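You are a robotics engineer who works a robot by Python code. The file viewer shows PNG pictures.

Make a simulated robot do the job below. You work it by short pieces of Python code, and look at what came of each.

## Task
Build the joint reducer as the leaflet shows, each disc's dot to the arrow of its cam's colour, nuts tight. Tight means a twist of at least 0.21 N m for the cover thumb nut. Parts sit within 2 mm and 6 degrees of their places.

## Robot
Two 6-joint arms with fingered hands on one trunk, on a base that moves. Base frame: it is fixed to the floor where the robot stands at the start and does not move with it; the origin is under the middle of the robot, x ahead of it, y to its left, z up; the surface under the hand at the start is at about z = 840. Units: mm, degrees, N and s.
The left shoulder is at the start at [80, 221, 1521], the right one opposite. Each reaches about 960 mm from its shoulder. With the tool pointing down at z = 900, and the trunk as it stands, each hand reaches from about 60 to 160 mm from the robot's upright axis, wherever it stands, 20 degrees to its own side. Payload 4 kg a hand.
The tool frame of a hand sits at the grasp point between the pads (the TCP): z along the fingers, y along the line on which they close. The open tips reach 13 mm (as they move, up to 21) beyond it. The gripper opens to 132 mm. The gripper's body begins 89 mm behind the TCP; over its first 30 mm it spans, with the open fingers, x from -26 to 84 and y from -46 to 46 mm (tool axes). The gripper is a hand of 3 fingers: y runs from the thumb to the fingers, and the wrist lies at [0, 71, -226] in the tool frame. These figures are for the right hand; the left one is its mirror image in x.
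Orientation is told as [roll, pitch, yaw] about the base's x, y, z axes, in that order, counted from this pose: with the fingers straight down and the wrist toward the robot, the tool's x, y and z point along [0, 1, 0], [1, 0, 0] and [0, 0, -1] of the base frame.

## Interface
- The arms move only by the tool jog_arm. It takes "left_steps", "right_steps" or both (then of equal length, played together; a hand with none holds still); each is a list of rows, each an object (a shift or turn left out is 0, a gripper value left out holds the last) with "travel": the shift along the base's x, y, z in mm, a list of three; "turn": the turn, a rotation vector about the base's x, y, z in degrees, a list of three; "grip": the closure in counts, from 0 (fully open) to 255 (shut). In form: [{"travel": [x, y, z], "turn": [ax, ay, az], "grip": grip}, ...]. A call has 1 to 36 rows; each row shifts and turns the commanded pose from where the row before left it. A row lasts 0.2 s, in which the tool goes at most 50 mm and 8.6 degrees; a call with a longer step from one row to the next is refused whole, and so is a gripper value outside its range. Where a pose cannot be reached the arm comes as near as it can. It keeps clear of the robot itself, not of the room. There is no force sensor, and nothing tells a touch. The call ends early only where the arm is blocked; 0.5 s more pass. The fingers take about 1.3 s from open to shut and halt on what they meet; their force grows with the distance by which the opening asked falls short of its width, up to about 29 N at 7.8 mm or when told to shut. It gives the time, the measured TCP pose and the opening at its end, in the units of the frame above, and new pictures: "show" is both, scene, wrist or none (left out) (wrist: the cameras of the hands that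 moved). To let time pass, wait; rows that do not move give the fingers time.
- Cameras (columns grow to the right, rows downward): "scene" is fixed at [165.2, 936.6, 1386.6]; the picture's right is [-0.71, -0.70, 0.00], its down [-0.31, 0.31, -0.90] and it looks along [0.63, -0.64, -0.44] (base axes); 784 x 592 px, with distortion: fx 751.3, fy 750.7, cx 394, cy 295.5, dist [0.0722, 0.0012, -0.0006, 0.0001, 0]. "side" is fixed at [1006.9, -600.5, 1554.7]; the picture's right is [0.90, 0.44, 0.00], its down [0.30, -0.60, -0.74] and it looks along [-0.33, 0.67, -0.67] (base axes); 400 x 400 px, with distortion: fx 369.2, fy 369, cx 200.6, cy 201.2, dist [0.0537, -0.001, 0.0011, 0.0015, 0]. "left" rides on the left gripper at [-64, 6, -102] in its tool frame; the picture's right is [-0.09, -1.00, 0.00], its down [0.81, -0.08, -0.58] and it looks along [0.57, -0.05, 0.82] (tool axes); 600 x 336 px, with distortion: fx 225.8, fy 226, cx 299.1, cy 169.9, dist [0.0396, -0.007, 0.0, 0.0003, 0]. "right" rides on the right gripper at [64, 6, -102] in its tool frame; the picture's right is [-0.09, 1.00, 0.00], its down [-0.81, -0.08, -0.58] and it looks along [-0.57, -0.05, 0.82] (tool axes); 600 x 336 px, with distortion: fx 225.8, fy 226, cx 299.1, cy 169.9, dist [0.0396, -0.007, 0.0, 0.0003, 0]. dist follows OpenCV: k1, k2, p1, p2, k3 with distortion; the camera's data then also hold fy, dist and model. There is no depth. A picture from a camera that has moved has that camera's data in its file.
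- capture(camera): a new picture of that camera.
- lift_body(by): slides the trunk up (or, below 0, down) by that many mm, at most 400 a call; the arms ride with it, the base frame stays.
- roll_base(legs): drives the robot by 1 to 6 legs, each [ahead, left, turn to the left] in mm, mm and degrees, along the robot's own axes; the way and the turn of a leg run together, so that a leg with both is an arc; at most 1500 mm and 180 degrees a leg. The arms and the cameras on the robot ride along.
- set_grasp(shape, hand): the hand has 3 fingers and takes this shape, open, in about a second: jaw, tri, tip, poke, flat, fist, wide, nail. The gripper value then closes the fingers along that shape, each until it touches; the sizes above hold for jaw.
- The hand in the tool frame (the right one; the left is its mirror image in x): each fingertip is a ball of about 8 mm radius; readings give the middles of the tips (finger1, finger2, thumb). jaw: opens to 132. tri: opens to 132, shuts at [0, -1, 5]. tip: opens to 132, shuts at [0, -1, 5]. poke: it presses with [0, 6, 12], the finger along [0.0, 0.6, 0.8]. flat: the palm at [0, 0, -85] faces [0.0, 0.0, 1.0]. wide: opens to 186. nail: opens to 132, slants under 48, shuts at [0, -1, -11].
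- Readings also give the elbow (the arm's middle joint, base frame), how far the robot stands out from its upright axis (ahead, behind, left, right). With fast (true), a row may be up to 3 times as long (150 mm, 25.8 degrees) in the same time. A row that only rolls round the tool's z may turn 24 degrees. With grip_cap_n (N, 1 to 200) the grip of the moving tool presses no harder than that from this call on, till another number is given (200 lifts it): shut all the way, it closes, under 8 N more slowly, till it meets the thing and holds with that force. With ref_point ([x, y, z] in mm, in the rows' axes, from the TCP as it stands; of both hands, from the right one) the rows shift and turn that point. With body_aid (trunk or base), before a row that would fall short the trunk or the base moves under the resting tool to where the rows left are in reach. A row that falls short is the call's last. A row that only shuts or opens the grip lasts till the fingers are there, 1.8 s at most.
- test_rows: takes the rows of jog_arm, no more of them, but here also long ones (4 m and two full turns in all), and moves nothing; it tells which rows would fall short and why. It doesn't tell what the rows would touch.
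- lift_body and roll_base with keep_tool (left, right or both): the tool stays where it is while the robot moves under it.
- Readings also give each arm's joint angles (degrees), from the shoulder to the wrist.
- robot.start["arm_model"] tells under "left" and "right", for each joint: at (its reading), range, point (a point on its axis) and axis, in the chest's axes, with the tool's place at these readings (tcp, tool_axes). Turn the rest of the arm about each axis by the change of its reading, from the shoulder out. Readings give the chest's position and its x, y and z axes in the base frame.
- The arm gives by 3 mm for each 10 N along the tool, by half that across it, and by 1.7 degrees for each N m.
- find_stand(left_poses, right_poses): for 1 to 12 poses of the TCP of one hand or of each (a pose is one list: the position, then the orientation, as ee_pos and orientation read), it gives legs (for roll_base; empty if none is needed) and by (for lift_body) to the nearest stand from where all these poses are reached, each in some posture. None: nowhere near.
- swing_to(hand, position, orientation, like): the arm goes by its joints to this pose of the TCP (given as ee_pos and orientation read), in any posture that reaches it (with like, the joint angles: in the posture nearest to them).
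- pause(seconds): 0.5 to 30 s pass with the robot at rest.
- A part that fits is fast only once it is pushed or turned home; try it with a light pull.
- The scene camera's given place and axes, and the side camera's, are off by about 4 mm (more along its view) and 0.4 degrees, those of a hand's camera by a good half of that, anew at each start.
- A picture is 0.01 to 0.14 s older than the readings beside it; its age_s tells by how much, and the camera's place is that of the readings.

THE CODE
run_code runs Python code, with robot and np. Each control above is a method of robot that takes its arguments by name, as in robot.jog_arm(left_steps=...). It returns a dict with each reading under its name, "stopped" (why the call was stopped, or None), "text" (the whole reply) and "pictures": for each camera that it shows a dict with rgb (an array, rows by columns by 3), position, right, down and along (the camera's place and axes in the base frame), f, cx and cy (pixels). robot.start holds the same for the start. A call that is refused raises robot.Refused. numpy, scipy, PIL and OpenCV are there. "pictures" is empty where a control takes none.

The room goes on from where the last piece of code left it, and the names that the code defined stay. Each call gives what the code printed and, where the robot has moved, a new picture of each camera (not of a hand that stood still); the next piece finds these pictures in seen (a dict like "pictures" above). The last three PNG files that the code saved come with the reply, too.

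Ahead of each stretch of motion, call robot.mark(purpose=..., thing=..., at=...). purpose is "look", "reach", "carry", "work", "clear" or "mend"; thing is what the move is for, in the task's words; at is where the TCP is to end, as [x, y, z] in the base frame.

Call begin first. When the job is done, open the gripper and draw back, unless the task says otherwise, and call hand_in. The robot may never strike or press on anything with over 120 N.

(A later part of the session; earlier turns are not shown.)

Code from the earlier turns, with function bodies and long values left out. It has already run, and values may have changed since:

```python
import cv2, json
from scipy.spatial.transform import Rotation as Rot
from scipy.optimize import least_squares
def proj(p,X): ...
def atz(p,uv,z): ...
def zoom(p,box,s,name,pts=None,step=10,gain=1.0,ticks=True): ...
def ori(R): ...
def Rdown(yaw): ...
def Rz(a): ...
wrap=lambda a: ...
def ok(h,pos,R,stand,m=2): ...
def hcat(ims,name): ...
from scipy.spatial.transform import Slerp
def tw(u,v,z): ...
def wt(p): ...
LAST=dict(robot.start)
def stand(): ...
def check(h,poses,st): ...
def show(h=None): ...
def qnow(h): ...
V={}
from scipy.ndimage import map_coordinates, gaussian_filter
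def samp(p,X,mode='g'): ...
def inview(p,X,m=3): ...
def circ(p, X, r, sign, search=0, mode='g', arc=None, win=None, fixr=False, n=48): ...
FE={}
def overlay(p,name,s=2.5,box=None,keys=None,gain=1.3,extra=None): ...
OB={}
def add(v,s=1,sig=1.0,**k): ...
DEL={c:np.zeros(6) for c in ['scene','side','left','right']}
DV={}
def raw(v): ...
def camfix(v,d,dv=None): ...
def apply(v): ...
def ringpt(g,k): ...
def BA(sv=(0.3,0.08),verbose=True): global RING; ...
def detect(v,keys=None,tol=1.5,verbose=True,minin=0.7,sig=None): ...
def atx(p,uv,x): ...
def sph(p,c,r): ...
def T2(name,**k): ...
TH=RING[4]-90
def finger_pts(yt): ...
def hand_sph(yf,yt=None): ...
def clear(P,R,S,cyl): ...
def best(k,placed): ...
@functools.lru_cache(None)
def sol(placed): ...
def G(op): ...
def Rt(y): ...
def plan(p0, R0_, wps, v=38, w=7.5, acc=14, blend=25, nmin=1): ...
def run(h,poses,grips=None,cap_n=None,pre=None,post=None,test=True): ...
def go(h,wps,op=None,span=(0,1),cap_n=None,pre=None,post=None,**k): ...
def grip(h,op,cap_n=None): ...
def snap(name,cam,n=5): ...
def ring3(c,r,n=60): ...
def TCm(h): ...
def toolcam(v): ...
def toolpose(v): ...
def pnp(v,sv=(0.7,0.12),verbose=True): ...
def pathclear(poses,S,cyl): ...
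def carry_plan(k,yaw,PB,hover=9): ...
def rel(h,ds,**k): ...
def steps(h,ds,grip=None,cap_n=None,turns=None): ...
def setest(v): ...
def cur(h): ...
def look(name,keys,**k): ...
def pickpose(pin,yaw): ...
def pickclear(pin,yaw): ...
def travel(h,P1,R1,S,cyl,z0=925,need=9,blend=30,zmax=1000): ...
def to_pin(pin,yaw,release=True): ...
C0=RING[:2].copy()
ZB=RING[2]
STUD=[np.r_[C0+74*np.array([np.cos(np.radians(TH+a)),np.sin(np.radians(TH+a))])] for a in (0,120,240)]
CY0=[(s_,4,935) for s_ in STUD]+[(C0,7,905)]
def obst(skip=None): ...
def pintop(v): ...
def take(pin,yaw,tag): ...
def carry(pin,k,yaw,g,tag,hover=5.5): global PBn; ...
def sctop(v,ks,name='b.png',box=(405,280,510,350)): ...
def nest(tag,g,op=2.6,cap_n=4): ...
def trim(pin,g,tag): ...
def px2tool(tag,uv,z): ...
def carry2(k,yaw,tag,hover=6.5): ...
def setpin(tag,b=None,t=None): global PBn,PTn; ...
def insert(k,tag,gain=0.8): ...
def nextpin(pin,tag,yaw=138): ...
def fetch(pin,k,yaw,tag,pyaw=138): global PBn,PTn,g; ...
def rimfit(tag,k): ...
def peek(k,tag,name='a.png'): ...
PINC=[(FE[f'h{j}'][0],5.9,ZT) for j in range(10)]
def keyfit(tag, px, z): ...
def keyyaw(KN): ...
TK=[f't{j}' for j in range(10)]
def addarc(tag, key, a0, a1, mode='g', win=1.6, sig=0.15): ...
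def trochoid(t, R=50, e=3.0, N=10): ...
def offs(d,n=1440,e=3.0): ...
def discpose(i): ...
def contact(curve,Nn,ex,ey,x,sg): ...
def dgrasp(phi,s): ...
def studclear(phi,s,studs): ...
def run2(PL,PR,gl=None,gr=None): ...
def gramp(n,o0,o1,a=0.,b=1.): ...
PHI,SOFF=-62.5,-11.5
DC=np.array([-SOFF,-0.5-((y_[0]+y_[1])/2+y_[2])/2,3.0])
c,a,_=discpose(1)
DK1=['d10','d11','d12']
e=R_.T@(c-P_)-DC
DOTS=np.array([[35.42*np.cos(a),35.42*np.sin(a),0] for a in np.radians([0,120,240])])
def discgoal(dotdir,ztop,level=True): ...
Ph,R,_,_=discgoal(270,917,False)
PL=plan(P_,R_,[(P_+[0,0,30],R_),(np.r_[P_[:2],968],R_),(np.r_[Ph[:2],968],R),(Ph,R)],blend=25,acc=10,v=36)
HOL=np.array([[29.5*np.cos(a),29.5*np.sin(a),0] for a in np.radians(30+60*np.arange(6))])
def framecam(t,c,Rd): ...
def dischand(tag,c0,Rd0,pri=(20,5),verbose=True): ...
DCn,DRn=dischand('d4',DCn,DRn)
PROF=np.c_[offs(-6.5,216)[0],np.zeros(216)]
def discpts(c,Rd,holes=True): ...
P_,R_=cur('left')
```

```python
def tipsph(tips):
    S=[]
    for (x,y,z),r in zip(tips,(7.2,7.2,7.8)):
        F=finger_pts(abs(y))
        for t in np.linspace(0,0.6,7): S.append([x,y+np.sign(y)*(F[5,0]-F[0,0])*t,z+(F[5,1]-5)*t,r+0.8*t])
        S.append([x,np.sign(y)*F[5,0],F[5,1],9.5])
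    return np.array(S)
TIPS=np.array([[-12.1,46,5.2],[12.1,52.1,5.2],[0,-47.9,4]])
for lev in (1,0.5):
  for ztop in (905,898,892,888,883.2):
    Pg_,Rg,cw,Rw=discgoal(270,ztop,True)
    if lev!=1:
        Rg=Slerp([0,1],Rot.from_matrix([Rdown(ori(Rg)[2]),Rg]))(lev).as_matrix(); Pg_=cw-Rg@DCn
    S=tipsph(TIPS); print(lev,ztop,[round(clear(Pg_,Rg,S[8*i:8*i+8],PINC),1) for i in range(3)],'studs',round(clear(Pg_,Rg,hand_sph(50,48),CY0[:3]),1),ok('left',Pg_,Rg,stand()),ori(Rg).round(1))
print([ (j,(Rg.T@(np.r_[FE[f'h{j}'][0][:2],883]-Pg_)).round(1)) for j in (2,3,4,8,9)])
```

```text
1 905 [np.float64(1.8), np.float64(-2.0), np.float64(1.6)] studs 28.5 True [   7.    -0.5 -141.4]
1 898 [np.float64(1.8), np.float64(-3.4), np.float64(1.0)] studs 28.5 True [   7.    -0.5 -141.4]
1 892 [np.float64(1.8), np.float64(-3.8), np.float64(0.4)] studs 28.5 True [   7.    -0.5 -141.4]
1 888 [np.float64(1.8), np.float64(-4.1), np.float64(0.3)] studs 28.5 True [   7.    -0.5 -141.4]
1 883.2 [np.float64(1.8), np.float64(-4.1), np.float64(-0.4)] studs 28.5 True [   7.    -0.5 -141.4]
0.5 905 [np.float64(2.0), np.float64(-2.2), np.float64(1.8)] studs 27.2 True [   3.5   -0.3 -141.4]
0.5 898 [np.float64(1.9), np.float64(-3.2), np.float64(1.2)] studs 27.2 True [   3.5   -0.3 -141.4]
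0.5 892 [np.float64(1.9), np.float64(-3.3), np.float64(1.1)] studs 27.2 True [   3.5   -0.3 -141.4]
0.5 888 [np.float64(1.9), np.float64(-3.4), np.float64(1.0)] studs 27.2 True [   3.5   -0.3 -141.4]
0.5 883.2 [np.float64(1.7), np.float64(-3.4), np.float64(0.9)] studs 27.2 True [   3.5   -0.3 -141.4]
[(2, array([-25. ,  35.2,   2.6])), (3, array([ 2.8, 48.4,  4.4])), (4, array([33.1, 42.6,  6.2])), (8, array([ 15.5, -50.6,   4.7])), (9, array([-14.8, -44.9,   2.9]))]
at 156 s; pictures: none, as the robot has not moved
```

```python
def centroid(p,X,half,mode,sign=1,res=0.15):
    g_=np.arange(-half,half,res); A,B=np.meshgrid(g_,g_); P=np.stack([A+X[0],B+X[1],0*A+X[2]],-1); I=sign*samp(p,P,mode); n=len(g_)//2; w=int(1.5/res)
    fg=np.median(I[n-w:n+w,n-w:n+w]); bg=np.median(np.r_[I[0],I[-1],I[:,0],I[:,-1]]); m=(I>(fg+bg)/2).astype(np.uint8); _,l=cv2.connectedComponents(m); m=l==l[n,n]
    return np.array([P[m][:,0].mean(),P[m][:,1].mean(),X[2]]),m.sum()*res*res
def rimpts(p,c,r,mode='g',win=2.0,step=3,thr=4):
    th=np.radians(np.arange(0,360,step)); D=np.stack([np.cos(th),np.sin(th),0*th],1); rs=np.linspace(r-win,r+win,41)
    I=samp(p,c+D[:,None]*rs[None,:,None],mode); Gd=np.abs(np.gradient(gaussian_filter(I,(0,2.5),mode='nearest'),axis=1)); gm=Gd.max(1); am=Gd.argmax(1)
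    Wt=np.clip(Gd-0.55*gm[:,None],0,None); re=(Wt*rs).sum(1)/(Wt.sum(1)+1e-9)
    good=(np.abs(I[:,2]-I[:,-3])>thr)&(am>5)&(am<35)&np.array([inview(p,c+d*r,4) for d in D])
    return proj(p,(c+D*re[:,None])[good]),re[good],th[good]
for v in ['left0','left1','r10','r11','p6b','p6i','p9b','p4b','c5','c8']:
    U,re,th=rimpts(V[v],np.r_[C0,ZB],86); out=[v,len(re),np.median(re).round(2)]
    for X,hf,md in ((tw(0,77,ZB),19,'o'),(tw(0,-77,ZB),19,'b')):
        if inview(V[v],X,25): Y,ar=centroid(V[v],X,hf,md); out+=[wt(Y)[:2].round(2),round(ar)]
    for k in range(4):
        X=FE[f'b{k}'][0]
        if inview(V[v],X,15): Y,ar=centroid(V[v],X,12,'g'); out+=[f'b{k}',wt(Y)[:2].round(1),round(ar)]
    print(*out)
print([wt(FE[f'b{k}'][0]).round(1) for k in range(4)])
```

```text
left0 69 85.89 [ 0.27 76.56] 203 b0 [85.2 85.1] 130 b1 [-87.1  86.1] 381
left1 80 85.94 [ 0.19 76.67] 203 b0 [85.3 85. ] 130 b1 [-85.4  85. ] 135
r10 47 85.66 [ 0.09 76.71] 208 b0 [84.2 82.6] 305 b3 [ 84.9 -85.1] 130
r11 43 85.72 [ 0.09 76.68] 208 b0 [83.5 83.3] 323 b3 [ 85.  -85.1] 129
p6b 46 85.64 [ 1.54 75.79] 164 b0 [84.9 85.2] 132 b1 [-88.5  82.1] 308
p6i 49 85.67 [ 4.41 73.18] 683 b0 [85.  85.2] 131 b1 [-83.1  91.2] 227
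p9b 45 86.05 [-7.03 74.81] 486 b0 [81.2 79.5] 238 b1 [-85.4  85. ] 122
p4b 91 86.14 [ 3.54 76.2 ] 824 [  0.45 -76.98] 210 b0 [85.2 85.2] 128 b1 [-85.6  85.8] 132 b3 [ 84.5 -87. ] 110
c5 71 85.54 [ 0.65 84.05] 804 b0 [80.6 88. ] 291 b1 [-80.6  89.9] 256
c8 69 85.85 [ 0.48 85.11] 753 b0 [83.8 83.2] 350 b1 [-87.9  80.8] 301
[array([ 84.9,  84.6, 855.8]), array([-85.1,  85.6, 855.8]), array([-85.7, -84.5, 855.8]), array([ 84.1, -85.2, 855.8])]
at 156 s; pictures: none, as the robot has not moved
```

```python
LM={'ao':(tw(0.15,76.67,ZB),19,'o',205),'ab':(tw(0.15,-76.8,ZB),19,'b',207)}
for k,(u_,v_) in enumerate([(85.1,85.1),(-85.3,85.1),(-85.3,-85),(85,-85.1)]): LM[f'bb{k}']=(tw(u_,v_,855.8),12,'g',130)
def locate(tag,cam,n=4,fresh=True,extra=('nB','nC'),sv=(0.8,0.12)):
    if fresh: snap(tag,cam,n)
    for it in range(2):
        p=V[tag]; X=[];U=[];Sg=[];names=[]
        for k,(Q,hf,md,ar0) in LM.items():
            if inview(p,Q,12):
                Y,ar=centroid(p,Q,hf,md)
                if abs(ar/ar0-1)<0.07 and np.linalg.norm(Y-Q)<2.5: X.append(Q);U.append(proj(p,Y)[0]);Sg.append(0.2);names.append(k)
        for k in [k for k in OB if k[0]==tag]: del OB[k]
        detect(tag,list(extra),tol=2,verbose=False)
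        for (w,k),(uv,sg) in OB.items():
            if w==tag: X.append(FE[k][0]);U.append(uv);Sg.append(0.4);names.append(k)
        Ur,re,th=rimpts(p,np.r_[C0,ZB],85.85,win=2.0 if it==0 else 1.5); X=np.array(X).reshape(-1,3);U=np.array(U).reshape(-1,2);Sg=np.array(Sg)[:,None]
        def f(d):
            q=camfix(tag,DEL[cam],d); r=np.linalg.norm(atz(q,Ur,ZB)[:,:2]-C0,axis=1)-85.85 if len(Ur) else []
            return np.r_[((proj(q,X)-U)/Sg).ravel() if len(X) else [],np.asarray(r)/0.4,d/np.repeat(sv,3)]
        o=least_squares(f,DV.get(tag,np.zeros(6)),loss='cauchy',f_scale=1.5); DV[tag]=o.x; apply(tag)
    rr=o.fun[2*len(X):-6]*.4
    print('locate',names,'rim',len(Ur),'inl',(np.abs(rr)<.4).sum(),'dv',o.x.round(2),'lm res',np.abs(o.fun[:2*len(X)]*np.repeat(Sg,2)).max().round(2) if len(X) else '')
    setest(tag)
def discerr(dotdir):
    P_,R_=cur('left'); cw=P_+R_@DCn; Rw=R_@DRn; goal=C0+3.1*Rz(TH+dotdir)[:2,0]
    print('disc centre off',(cw[:2]-goal).round(2),'top z',cw[2].round(1),'tilt',np.degrees(Rw[:2,2]).round(2),'yaw off',wrap(np.degrees(np.arctan2(Rw[1,0],Rw[0,0]))-TH-dotdir).round(2),LAST['left_fingertips'])
locate('d4','left',fresh=False); discerr(270)
overlay(V['d4'],'a.png',3,(150,20,450,260),keys=TK+['nB'],gain=1.6)
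```

```text
locate ['ao', 'bb0', 'nB'] rim 79 inl 66 dv [ 0.24  0.11 -0.37  0.07 -0.02  0.16] lm res 0.14
disc centre off [-1.34  2.  ] top z 914.9 tilt [ 4.01 -6.23] yaw off 2.34 [[-12.2, 46.0, 5.3], [12.0, 52.1, 5.1], [0.0, -47.9, 4.0]]
at 156 s; pictures: a.png
```

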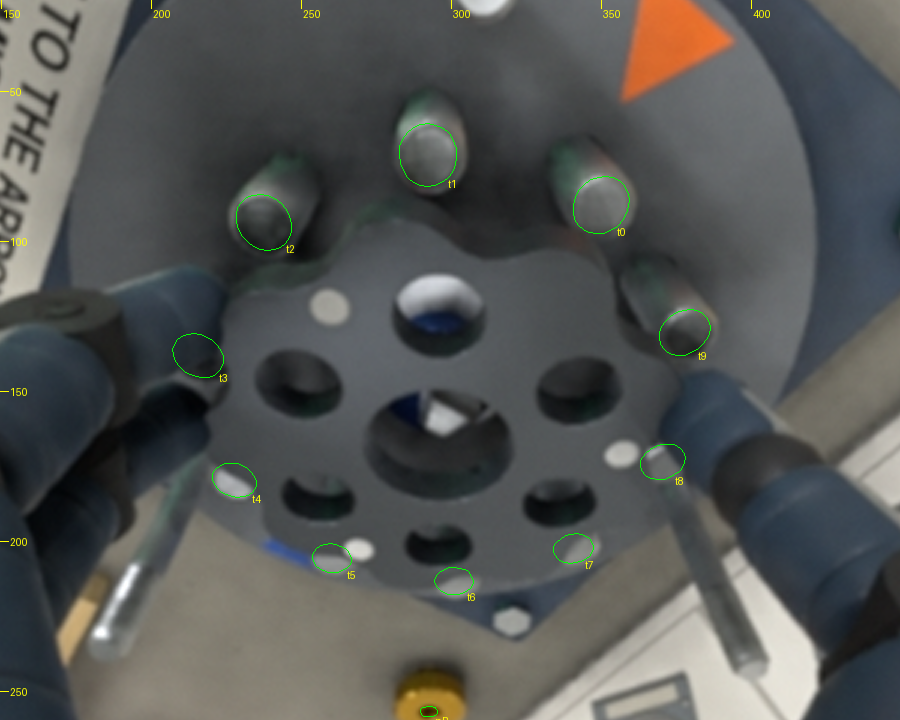

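```python
Pg_,Rg,cw,Rw=discgoal(270,913.0,True)
go('left',[(Pg_,Rg)],v=20,w=3.5,acc=15,nmin=3)
locate('d5','left'); DCn,DRn=dischand('d5',DCn,DRn); discerr(270)
```

```text
left at [757.  207.1 915.8] err [ 0.76  0.14 -0.21] rot [-0.25 -0.13 -0.14] open 79.7 chest 1579.7 t 157.4
locate ['bb0', 'nB'] rim 31 inl 20 dv [ 0.18  0.99  0.15  0.01 -0.03  0.43] lm res 0.68
dots 3 centre [11.98  0.2   4.58] tilt [6.98 0.58] dot dir 25.3 sd [0.13 0.04 0.2  0.22 0.19 0.09]
disc centre off [ 0.23 -0.03] top z 913.6 tilt [-0.24  0.16] yaw off 0.22 [[-12.2, 46.0, 5.3], [12.0, 52.1, 5.1], [0.0, -47.9, 4.0]]
at 157 s; pictures: scene, left, side
```

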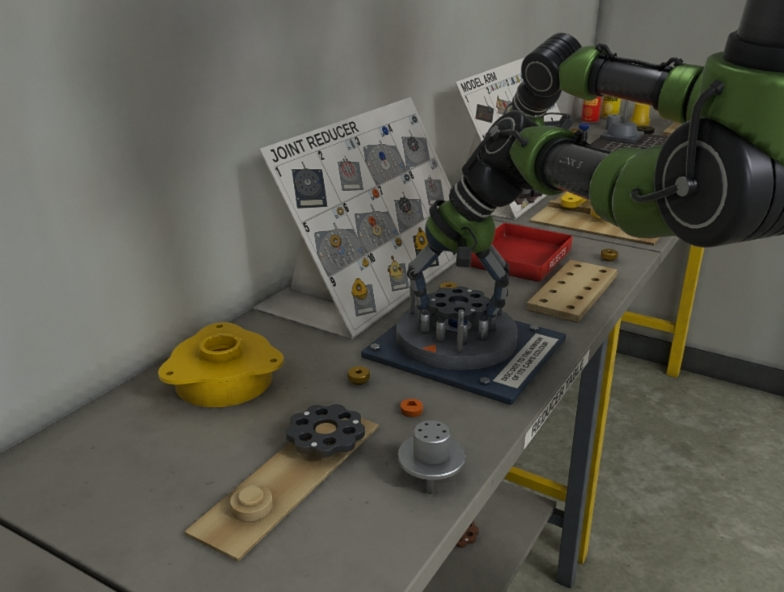

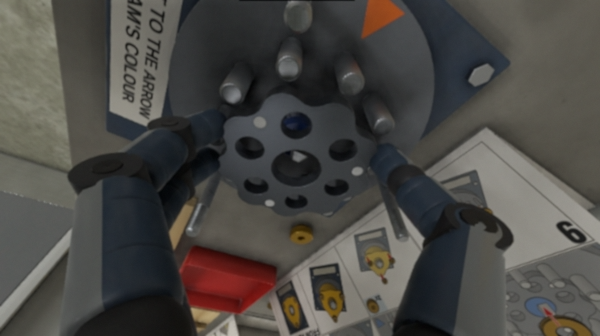

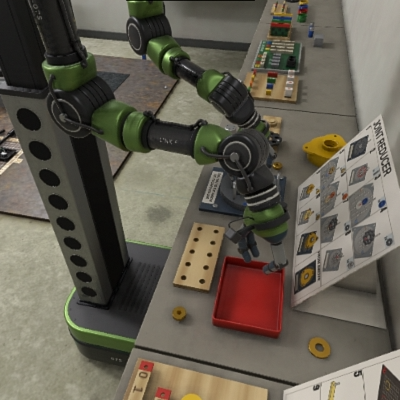

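```python
locate('d5','left',fresh=False); locate('d5','left',fresh=False); discerr(270)
zoom(V['d5'],(150,0,520,260),4,'a.png',gain=1.8,step=50,pts=np.vstack([proj(V['d5'],ring3(np.r_[C0,ZB],85.85,120))]+[proj(V['d5'],ring3(FE[k][0],4.8,20)) for k in TK]+[proj(V['d5'],[LM[k][0] for k in('ao','bb0')])]+[proj(V['d5'],[FE['nB'][0]])]))
```

```text
locate ['bb0', 'nB'] rim 56 inl 44 dv [ 0.26  1.43 -0.11  0.04 -0.05  0.24] lm res 0.38
locate ['bb0', 'nB'] rim 58 inl 42 dv [ 0.29  1.42 -0.14  0.07 -0.04  0.21] lm res 0.27
disc centre off [0.1  0.28] top z 913.2 tilt [-0.25  0.1 ] yaw off 0.0 [[-12.2, 46.0, 5.3], [12.0, 52.1, 5.1], [0.0, -47.9, 4.0]]
at 157 s; pictures: a.png
```

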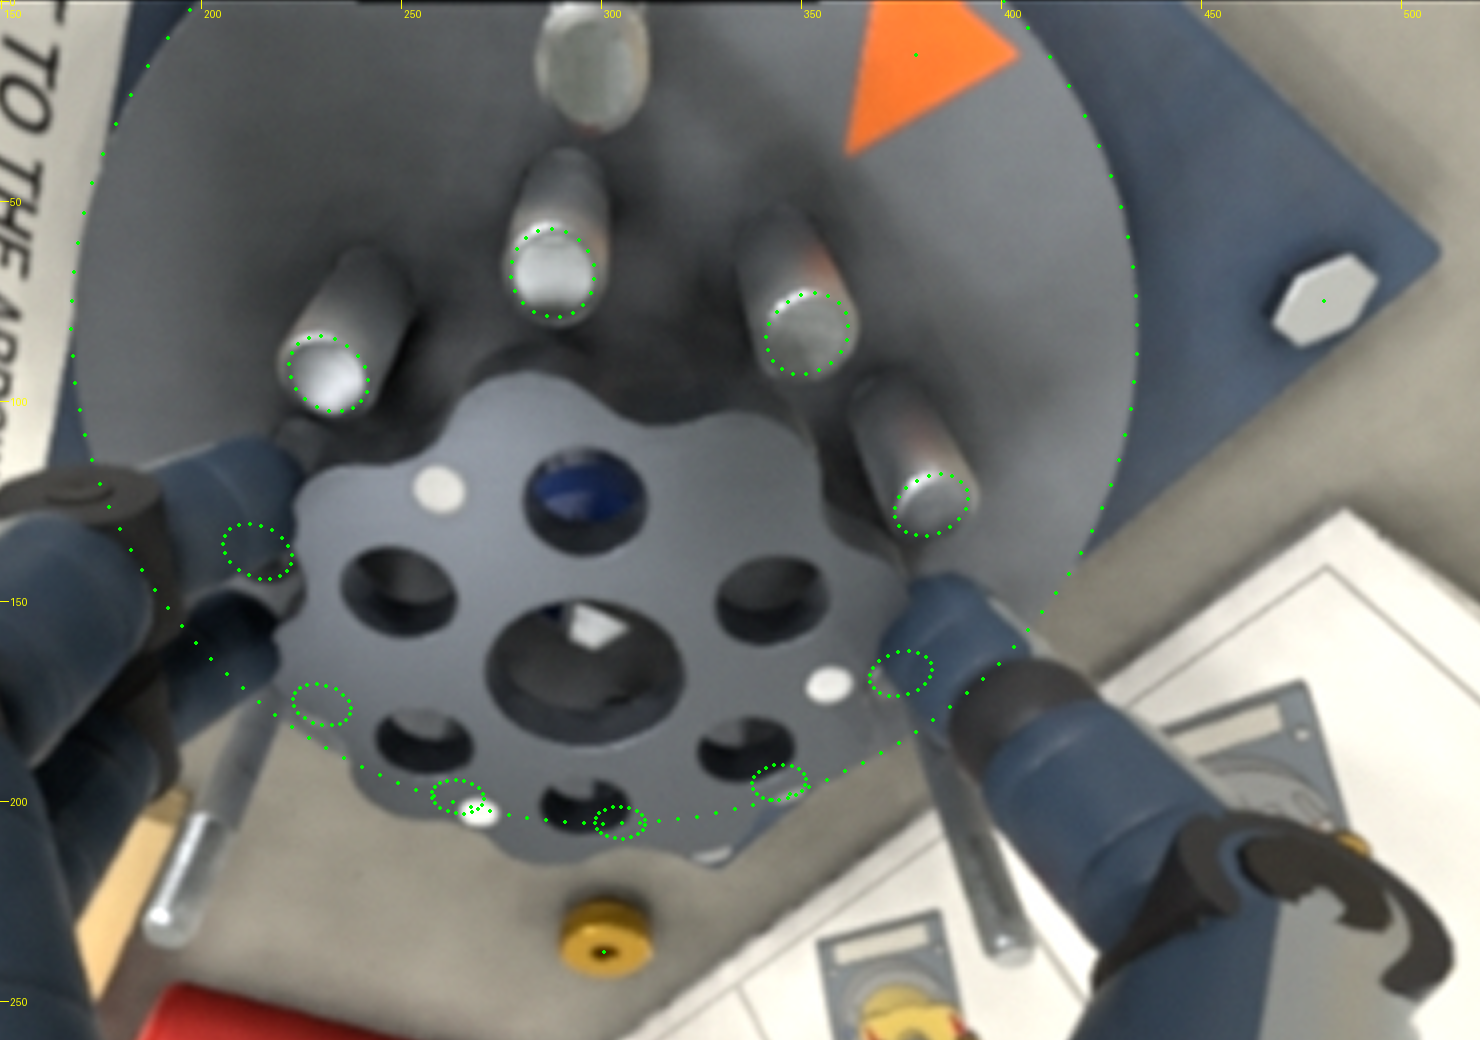

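```python
robot.mark(purpose='work',thing='disc',at=(cur('left')[0]-[0,0,8]).tolist())
steps('left',[[0,0,-2],[0,0,-2],[0,0,-2],[0,0,-1.5]])
def loc2(tag): locate(tag,'left'); locate(tag,'left',fresh=False)
loc2('d6'); DCn,DRn=dischand('d6',DCn,DRn); discerr(270)
snap('sc22','scene',6); hcat([zoom(V['d6'],(180,50,420,240),3.6,None,gain=2,step=50,pts=np.vstack([proj(V['d6'],ring3(FE[k][0],4.8,20)) for k in TK])),zoom(V['sc22'],(405,270,510,350),7,None,gain=2)],'a.png')
```

```text
moved [ 1.2 -0.1 -6.6] asked [ 0.   0.  -7.5] at [757.6 207.2 909.6] open 79.6 
locate ['bb0', 'bb3', 'nB'] rim 60 inl 48 dv [-0.49  0.3   0.28  0.12  0.    0.12] lm res 0.17
locate ['bb0', 'bb3', 'nB'] rim 58 inl 49 dv [-0.53  0.3   0.25  0.13 -0.01  0.11] lm res 0.16
dots 3 centre [11.95  0.21  4.5 ] tilt [6.91 0.51] dot dir 25.33 sd [0.13 0.04 0.2  0.22 0.19 0.09]
disc centre off [0.77 0.52] top z 906.4 tilt [-0.    0.56] yaw off 0.09 [[-12.2, 46.0, 5.3], [12.0, 52.1, 5.1], [0.0, -47.9, 4.0]]
at 159 s; pictures: scene, left, side, a.png
```

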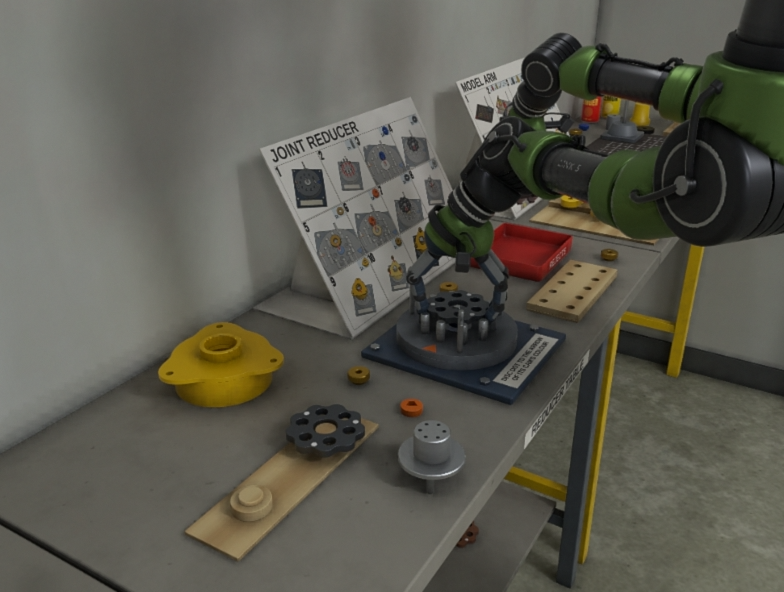

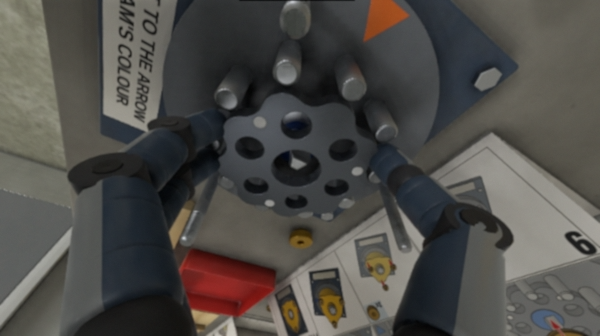

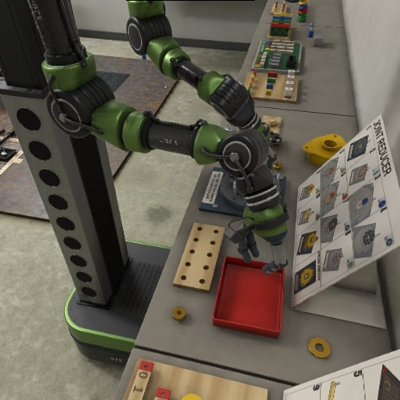

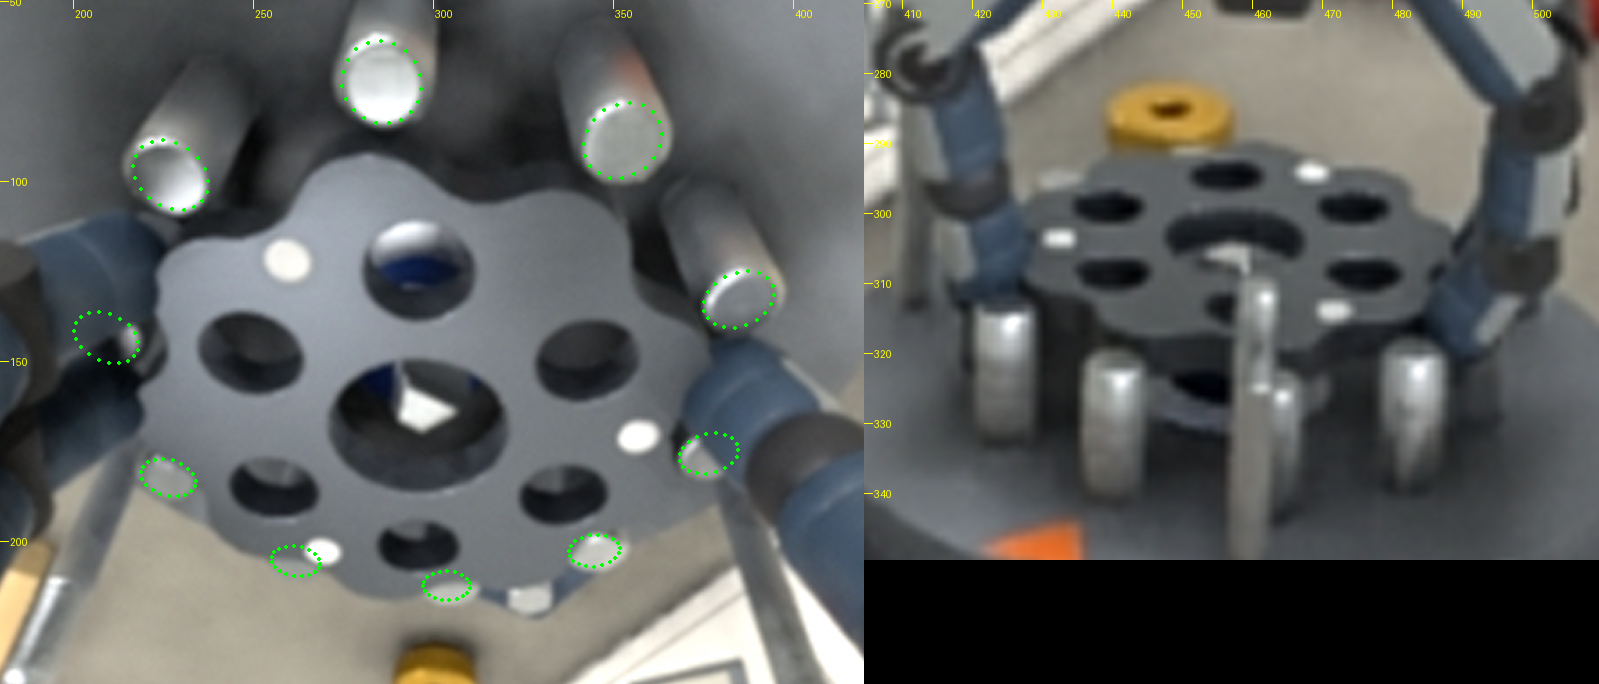

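```python
steps('left',[[-0.5,-0.4,-1.0],[0,0,-1.0]])
grip('left',91)
loc2('d7'); snap('sc23','scene',6)
def discworld(tag,dotdir,ztop):
    p=V[tag]; P_,R_=toolpose(tag); cw=np.r_[C0+3.1*Rz(TH+dotdir)[:2,0],ztop]; Rw=Rz(TH+dotdir)
    c,Rd=dischand(tag,R_.T@(cw-P_),R_.T@Rw,verbose=False); cw2=P_+R_@c; Rw2=R_@Rd
    print('disc at',wt(cw2).round(2),'tilt',np.degrees(Rw2[:2,2]).round(2),'yaw off',wrap(np.degrees(np.arctan2(Rw2[1,0],Rw2[0,0]))-TH-dotdir).round(2)); return cw2,Rw2
cw,Rw=np.r_[C0+3.1*Rz(TH+270)[:2,0],883.1],Rz(TH+270)
hcat([zoom(V['d7'],(180,50,420,240),3.6,None,gain=2,step=50,pts=proj(V['d7'],discpts(cw,Rw)[::2])),zoom(V['sc23'],(405,270,510,350),7,None,gain=2,pts=proj(V['sc23'],cw+DOTS@Rw.T))],'a.png')
discworld('d7',270,883.1)
```

```text
moved [-0.4 -2.1 -1.9] asked [-0.5 -0.4 -2. ] at [756.7 205.4 907.5] open 79.3 
left opening 92.0 [[-12.1, 52.3, 5.2], [11.7, 59.5, 5.4], [-0.3, -53.3, 4.3]] [756.7, 207.9, 905.9] None
locate ['bb0', 'nB'] rim 63 inl 54 dv [-1.02  0.1   1.34 -0.   -0.04  0.1 ] lm res 0.12
locate ['bb0', 'nB'] rim 73 inl 62 dv [-0.83  0.05  1.62 -0.02  0.06  0.13] lm res 0.14
disc at [-1.8000e-01 -2.2000e+00  8.8485e+02] tilt [0.1  0.17] yaw off -1.82
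at 161 s; pictures: scene, left, side, a.png
```

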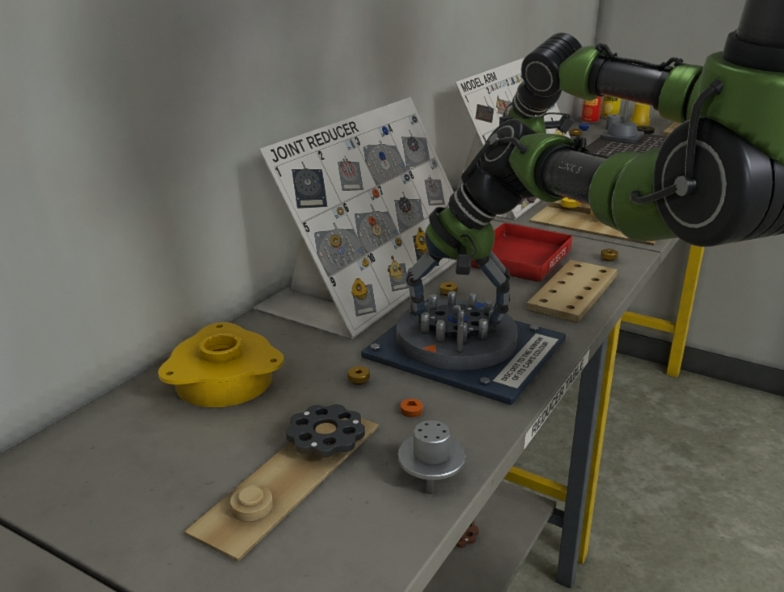

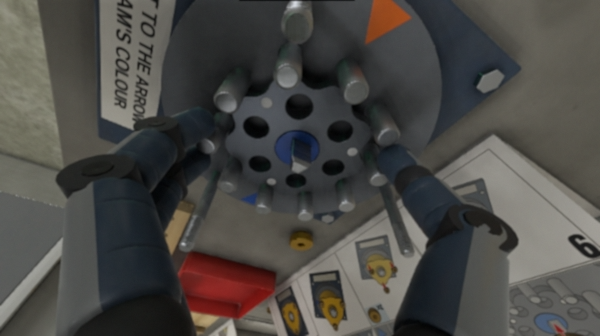

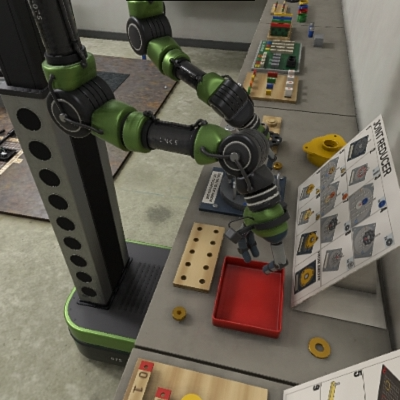

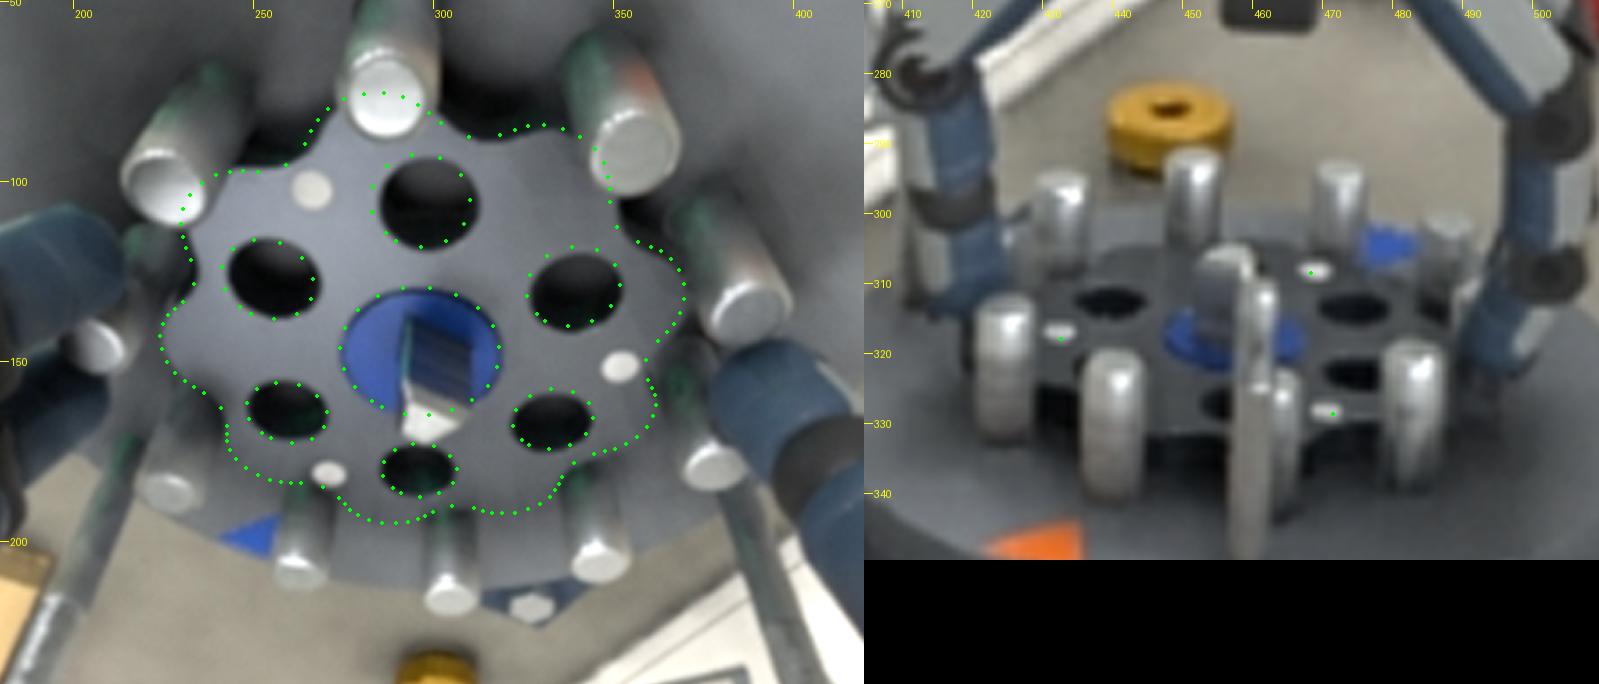

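```python
show()
print(list(V.keys()))
print(list(FE.keys()))
```

```text
left [756.7, 207.9, 905.9] [7.5, -0.7, -141.5] open 92.0 [[-12.1, 52.3, 5.2], [11.7, 59.5, 5.4], [-0.3, -53.3, 4.3]] [-37.7, -3.3, 0.0, 87.7, -35.6, -62.9, -104.1]
right [896.9, -122.3, 967.6] [0.1, 0.1, 153.8] open 27.6 [[12.4, 20.6, 5.3], [-12.4, 20.7, 4.7], [0.2, -22.9, 4.7]] [12.5, -2.5, 0.0, 97.1, -20.3, -59.4, -147.8]
t 160.9 stop None base [336.0, 94.5, 13.6] chest [337.8, 96.2, 1579.7]
['scene0', 'side0', 'left0', 'right0', 'left1', 'right1', 'scene1', 'side1', 'left2', 'right2', 'scene2', 'side2', 'left3', 'right3', 'scene3', 'side3', 'r4', 'r5', 'r6', 'sc6', 'sd6', 'r7', 'r8', 'r9', 'sc9', 'sd9', 'r10', 'r11', 'r12', 'r13', 'sc13', 'r14', 'sc14', 'p2a', 'p2g', 'p2b', 'sc15', 'sd15', 'p2c', 'p2d', 'sc16', 'sd16', 'p2e', 'p2f', 'sc17', 'p3h', 'p3a', 'p3sc', 'p3g', 'p3l', 'p3b', 'p3i', 'p4h', 'p4a', 'p4sc', 'p4g', 'p4b', 'p4i', 'p5h', 'p5a', 'p5g', 'p5b', 'p5i', 'p6h', 'p6a', 'p6g', 'p6b', 'p6i', 'p7h', 'p7a', 'p7g', 'p7b', 'p7i', 'p8h', 'p8a', 'p8g', 'p8b', 'p8i', 'p9h', 'p9a', 'p9g', 'p9b', 'p9i', 'p10h', 'p10a', 'p10g', 'p10b', 'p10i', 'c1', 'sc20', 'c2', 'c3', 'c4', 'c5', 'c6', 'c7', 'c8', 'd1', 's1', 'd2', 'd3', 'd4', 'sc21', 'd5', 'd6', 'sc22', 'd7', 'sc23']
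['h0', 'h1', 'h2', 'h3', 'h4', 'h5', 'h6', 'h7', 'h8', 'h9', 'd00', 'd01', 'd02', 'd10', 'd11', 'd12', 'pn0', 'pf0', 'pn1', 'pf1', 'pn2', 'pf2', 'pn3', 'pf3', 'pn4', 'pf4', 'nA', 'nB', 'nC', 'c0', 'c1', 'c2', 'u0', 'u1', 'u2', 'u3', 'u4', 'u5', 'b0', 'b1', 'b2', 'b3', 'kpn0', 'kpf0', 'kpn1', 'kpf1', 'kpn2', 'kpf2', 'kpn3', 'kpf3', 'kpn4', 'kpf4', 't0', 't1', 't2', 't3', 't4', 't5', 't6', 't7', 't8', 't9', 'collar']
at 161 s; pictures: none, as the robot has not moved
```

```python
snap('sc24','scene'); snap('sd24','side'); snap('s2','right')
zoom(V['sc24'],(0,0,784,592),1.6,'a.png',step=50)
zoom(V['sd24'],(0,0,400,400),2.5,'b.png',step=50)
zoom(V['s2'],(0,0,600,336),2.2,'c.png',step=50,gain=1.2)
```

```text
at 161 s; pictures: a.png, b.png, c.png
```

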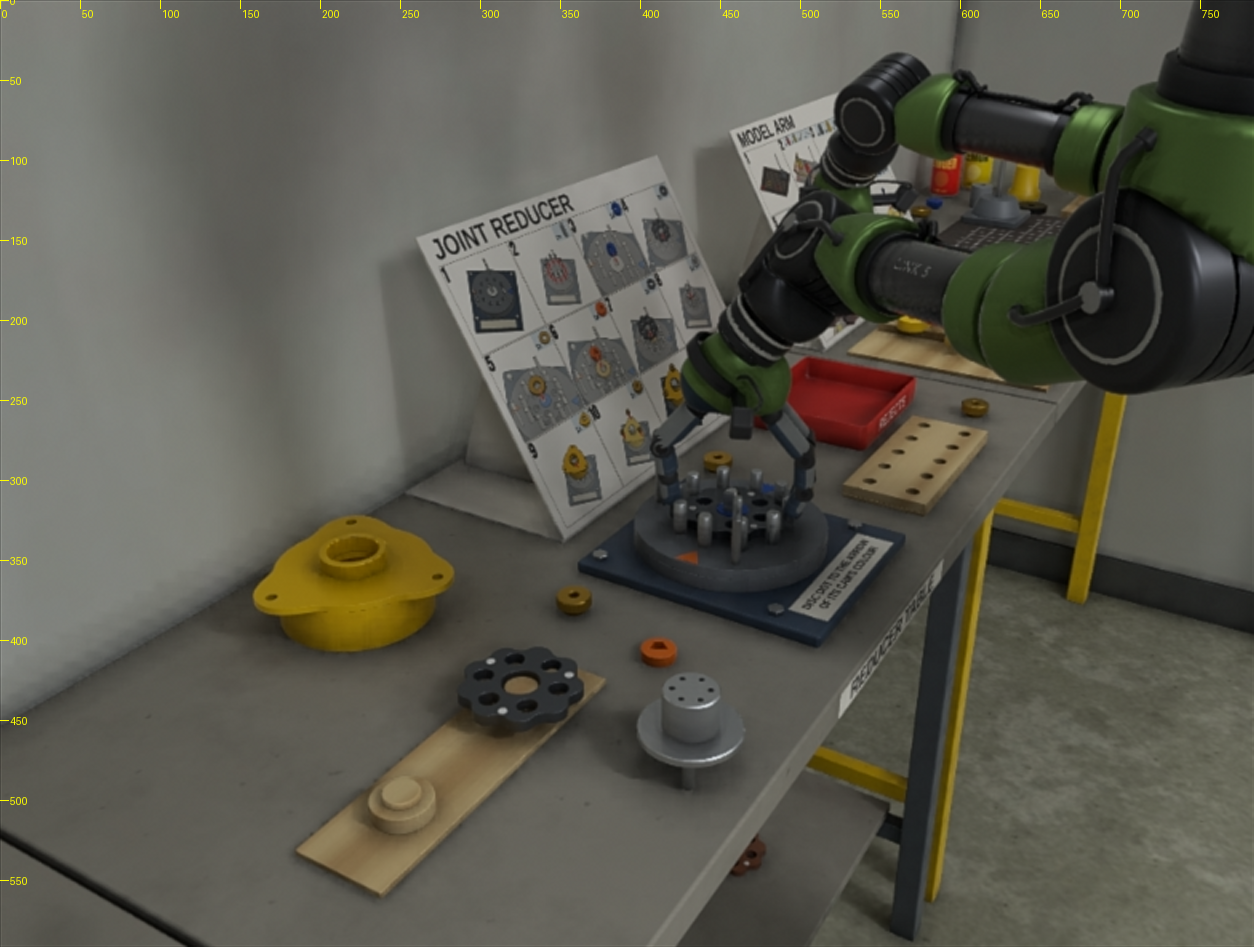

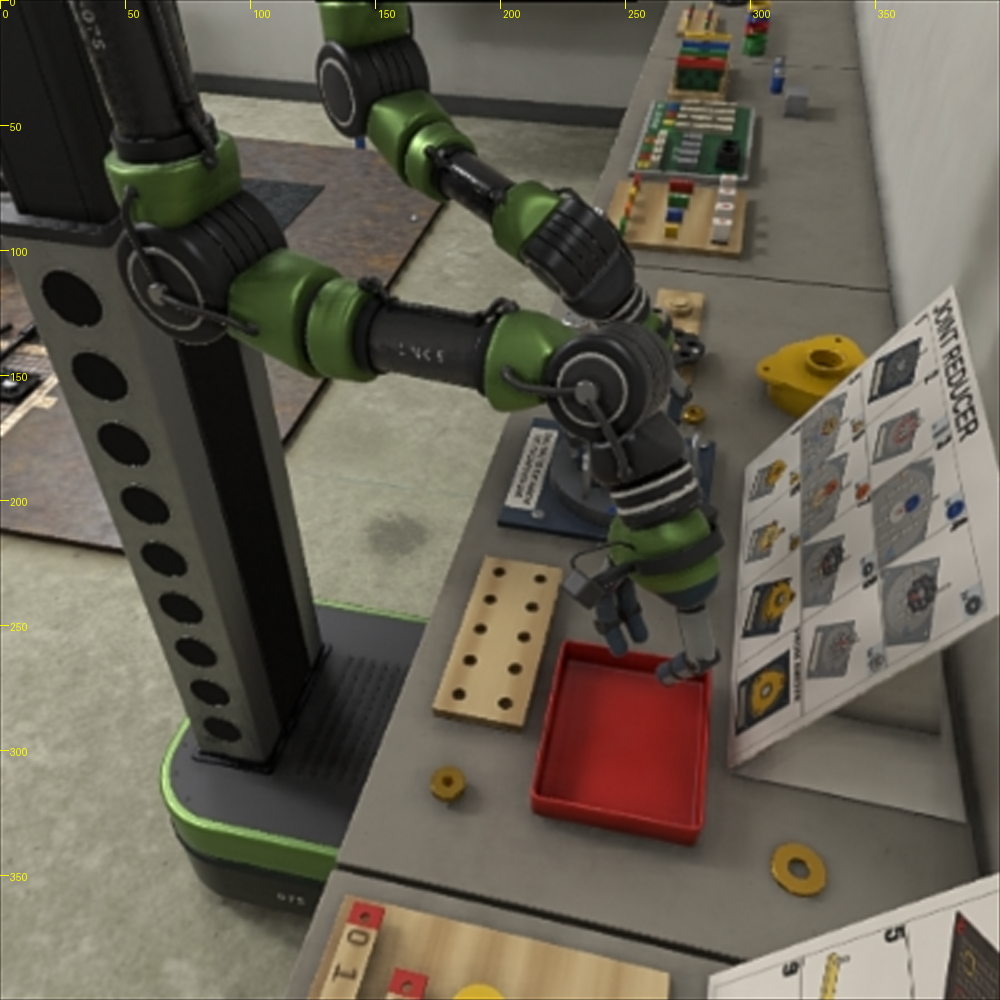

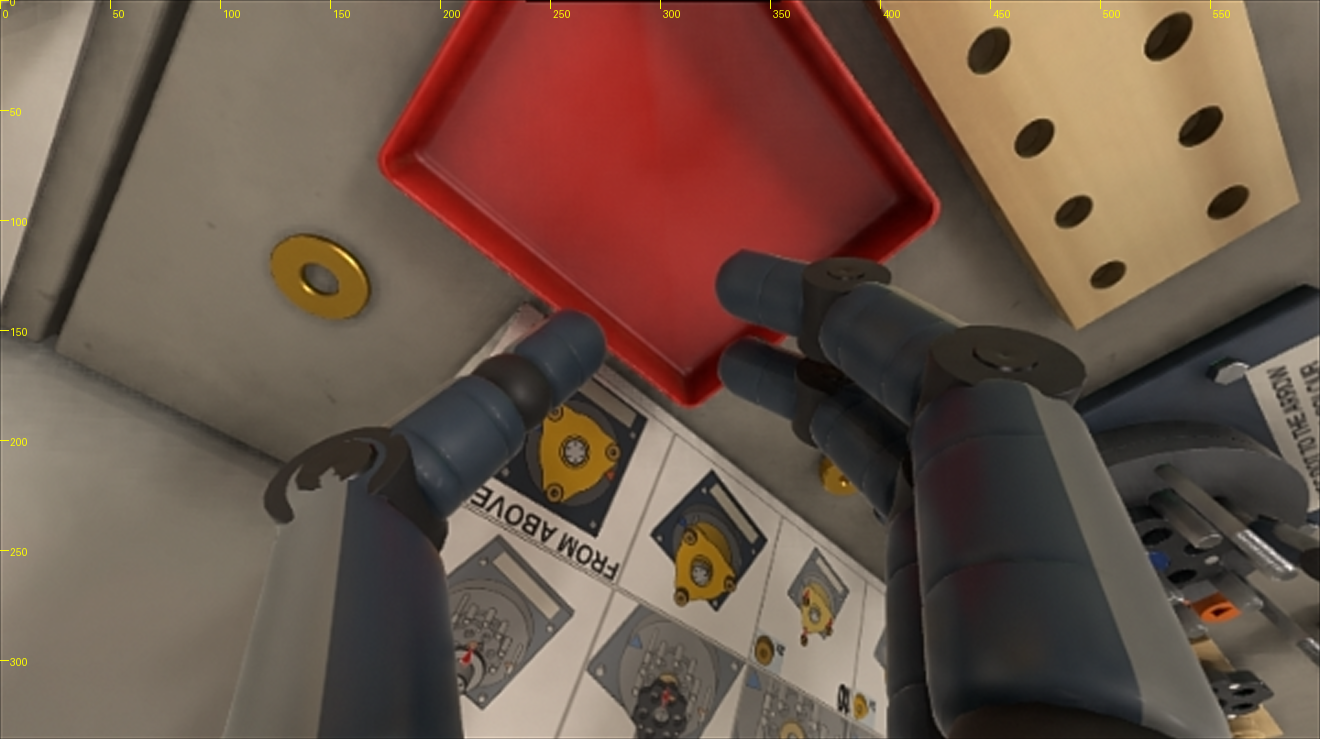

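```python
p=V['s2']
for z in (842,843,844):
    X=atz(p,[[146,125]],z)[0]
    o=circ(p,X,22,1,search=3,mode='y',win=3); i=circ(p,o[0],8.5,-1,mode='y',win=2.5)
    print(z,o,i)
q=V['sd24']; X=atz(q,[[319,347.5]],843)[0]
print(circ(q,X,22,1,search=3,mode='y',win=4),circ(q,X,8.5,-1,mode='y',win=3))
zoom(p,(115,98,178,152),14,'a.png')
zoom(q,(300,330,340,365),20,'b.png')
print(robot.start['text'][:3000])
```

```text
842 (array([1053.64558089, -174.36982369,  842.        ]), 21.224891951484782, 0.20344571700953867, np.float64(0.75), 55.15843963623047) (array([1053.69663038, -174.47886228,  842.        ]), 7.908771195118129, 0.201166743712094, np.float64(0.9791666666666666), 53.208900451660156)
843 (array([1052.80357801, -174.37666945,  843.        ]), 21.12859751002185, 0.2035241435326618, np.float64(0.75), 55.19075012207031) (array([1052.84484275, -174.48559805,  843.        ]), 7.87399793050186, 0.20123488728155434, np.float64(0.9791666666666666), 53.44300079345703)
844 (array([1051.96224977, -174.38719107,  844.        ]), 21.031669878461607, 0.20238715986583655, np.float64(0.75), 55.30236053466797) (array([1052.00150126, -174.49399911,  844.        ]), 7.838792745251963, 0.1948412415811898, np.float64(0.9583333333333334), 53.528076171875)
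(array([1053.40904967, -173.68538992,  843.        ]), 20.624255621688228, 0.22025654822781074, np.float64(0.9791666666666666), 63.707977294921875) (array([1053.46154482, -173.85158367,  843.        ]), 7.829027686569417, 0.13261905520577127, np.float64(1.0), 55.3526725769043)
time_s: 0.0
left_ee_pos: [727.9, 221.2, 991.5]
left_orientation: [-0.1, -28.5, 0.0]
left_opening: 131.7
left_shape: jaw
left_fingertips: [[-11.1, 74.4, 4.8], [12.0, 74.3, 5.3], [0.0, -76.3, 3.7]]
left_joint angles: [0.0, 36.6, 0.0, 56.8, 0.0, -104.6, 0.0]
left_elbow: [335.3, 217.7, 1240.0]
right_ee_pos: [659.7, -170.0, 985.8]
right_orientation: [0.1, 0.1, 0.0]
right_opening: 131.7
right_shape: jaw
right_fingertips: [[12.8, 73.9, 4.2], [-12.7, 74.0, 4.9], [0.6, -75.0, 3.4]]
right_joint angles: [-4.5, 54.2, 0.0, 21.8, 3.2, -115.8, 4.9]
right_elbow: [405.6, -195.6, 1330.7]
trunk travel left (down, up): [-774.0, 66.0]
robot x, y, heading: [-0.1, 1.3, 0.2]
stands out: [807.0, 290.0, 293.0, 298.0]
chest position: [6.3, -0.3, 1521.0]
chest axes: [[1.0, 0.0, -0.0039], [0.0, 1.0, -0.0001], [0.0039, 0.0001, 1.0]]
at 161 s; pictures: a.png, b.png
```

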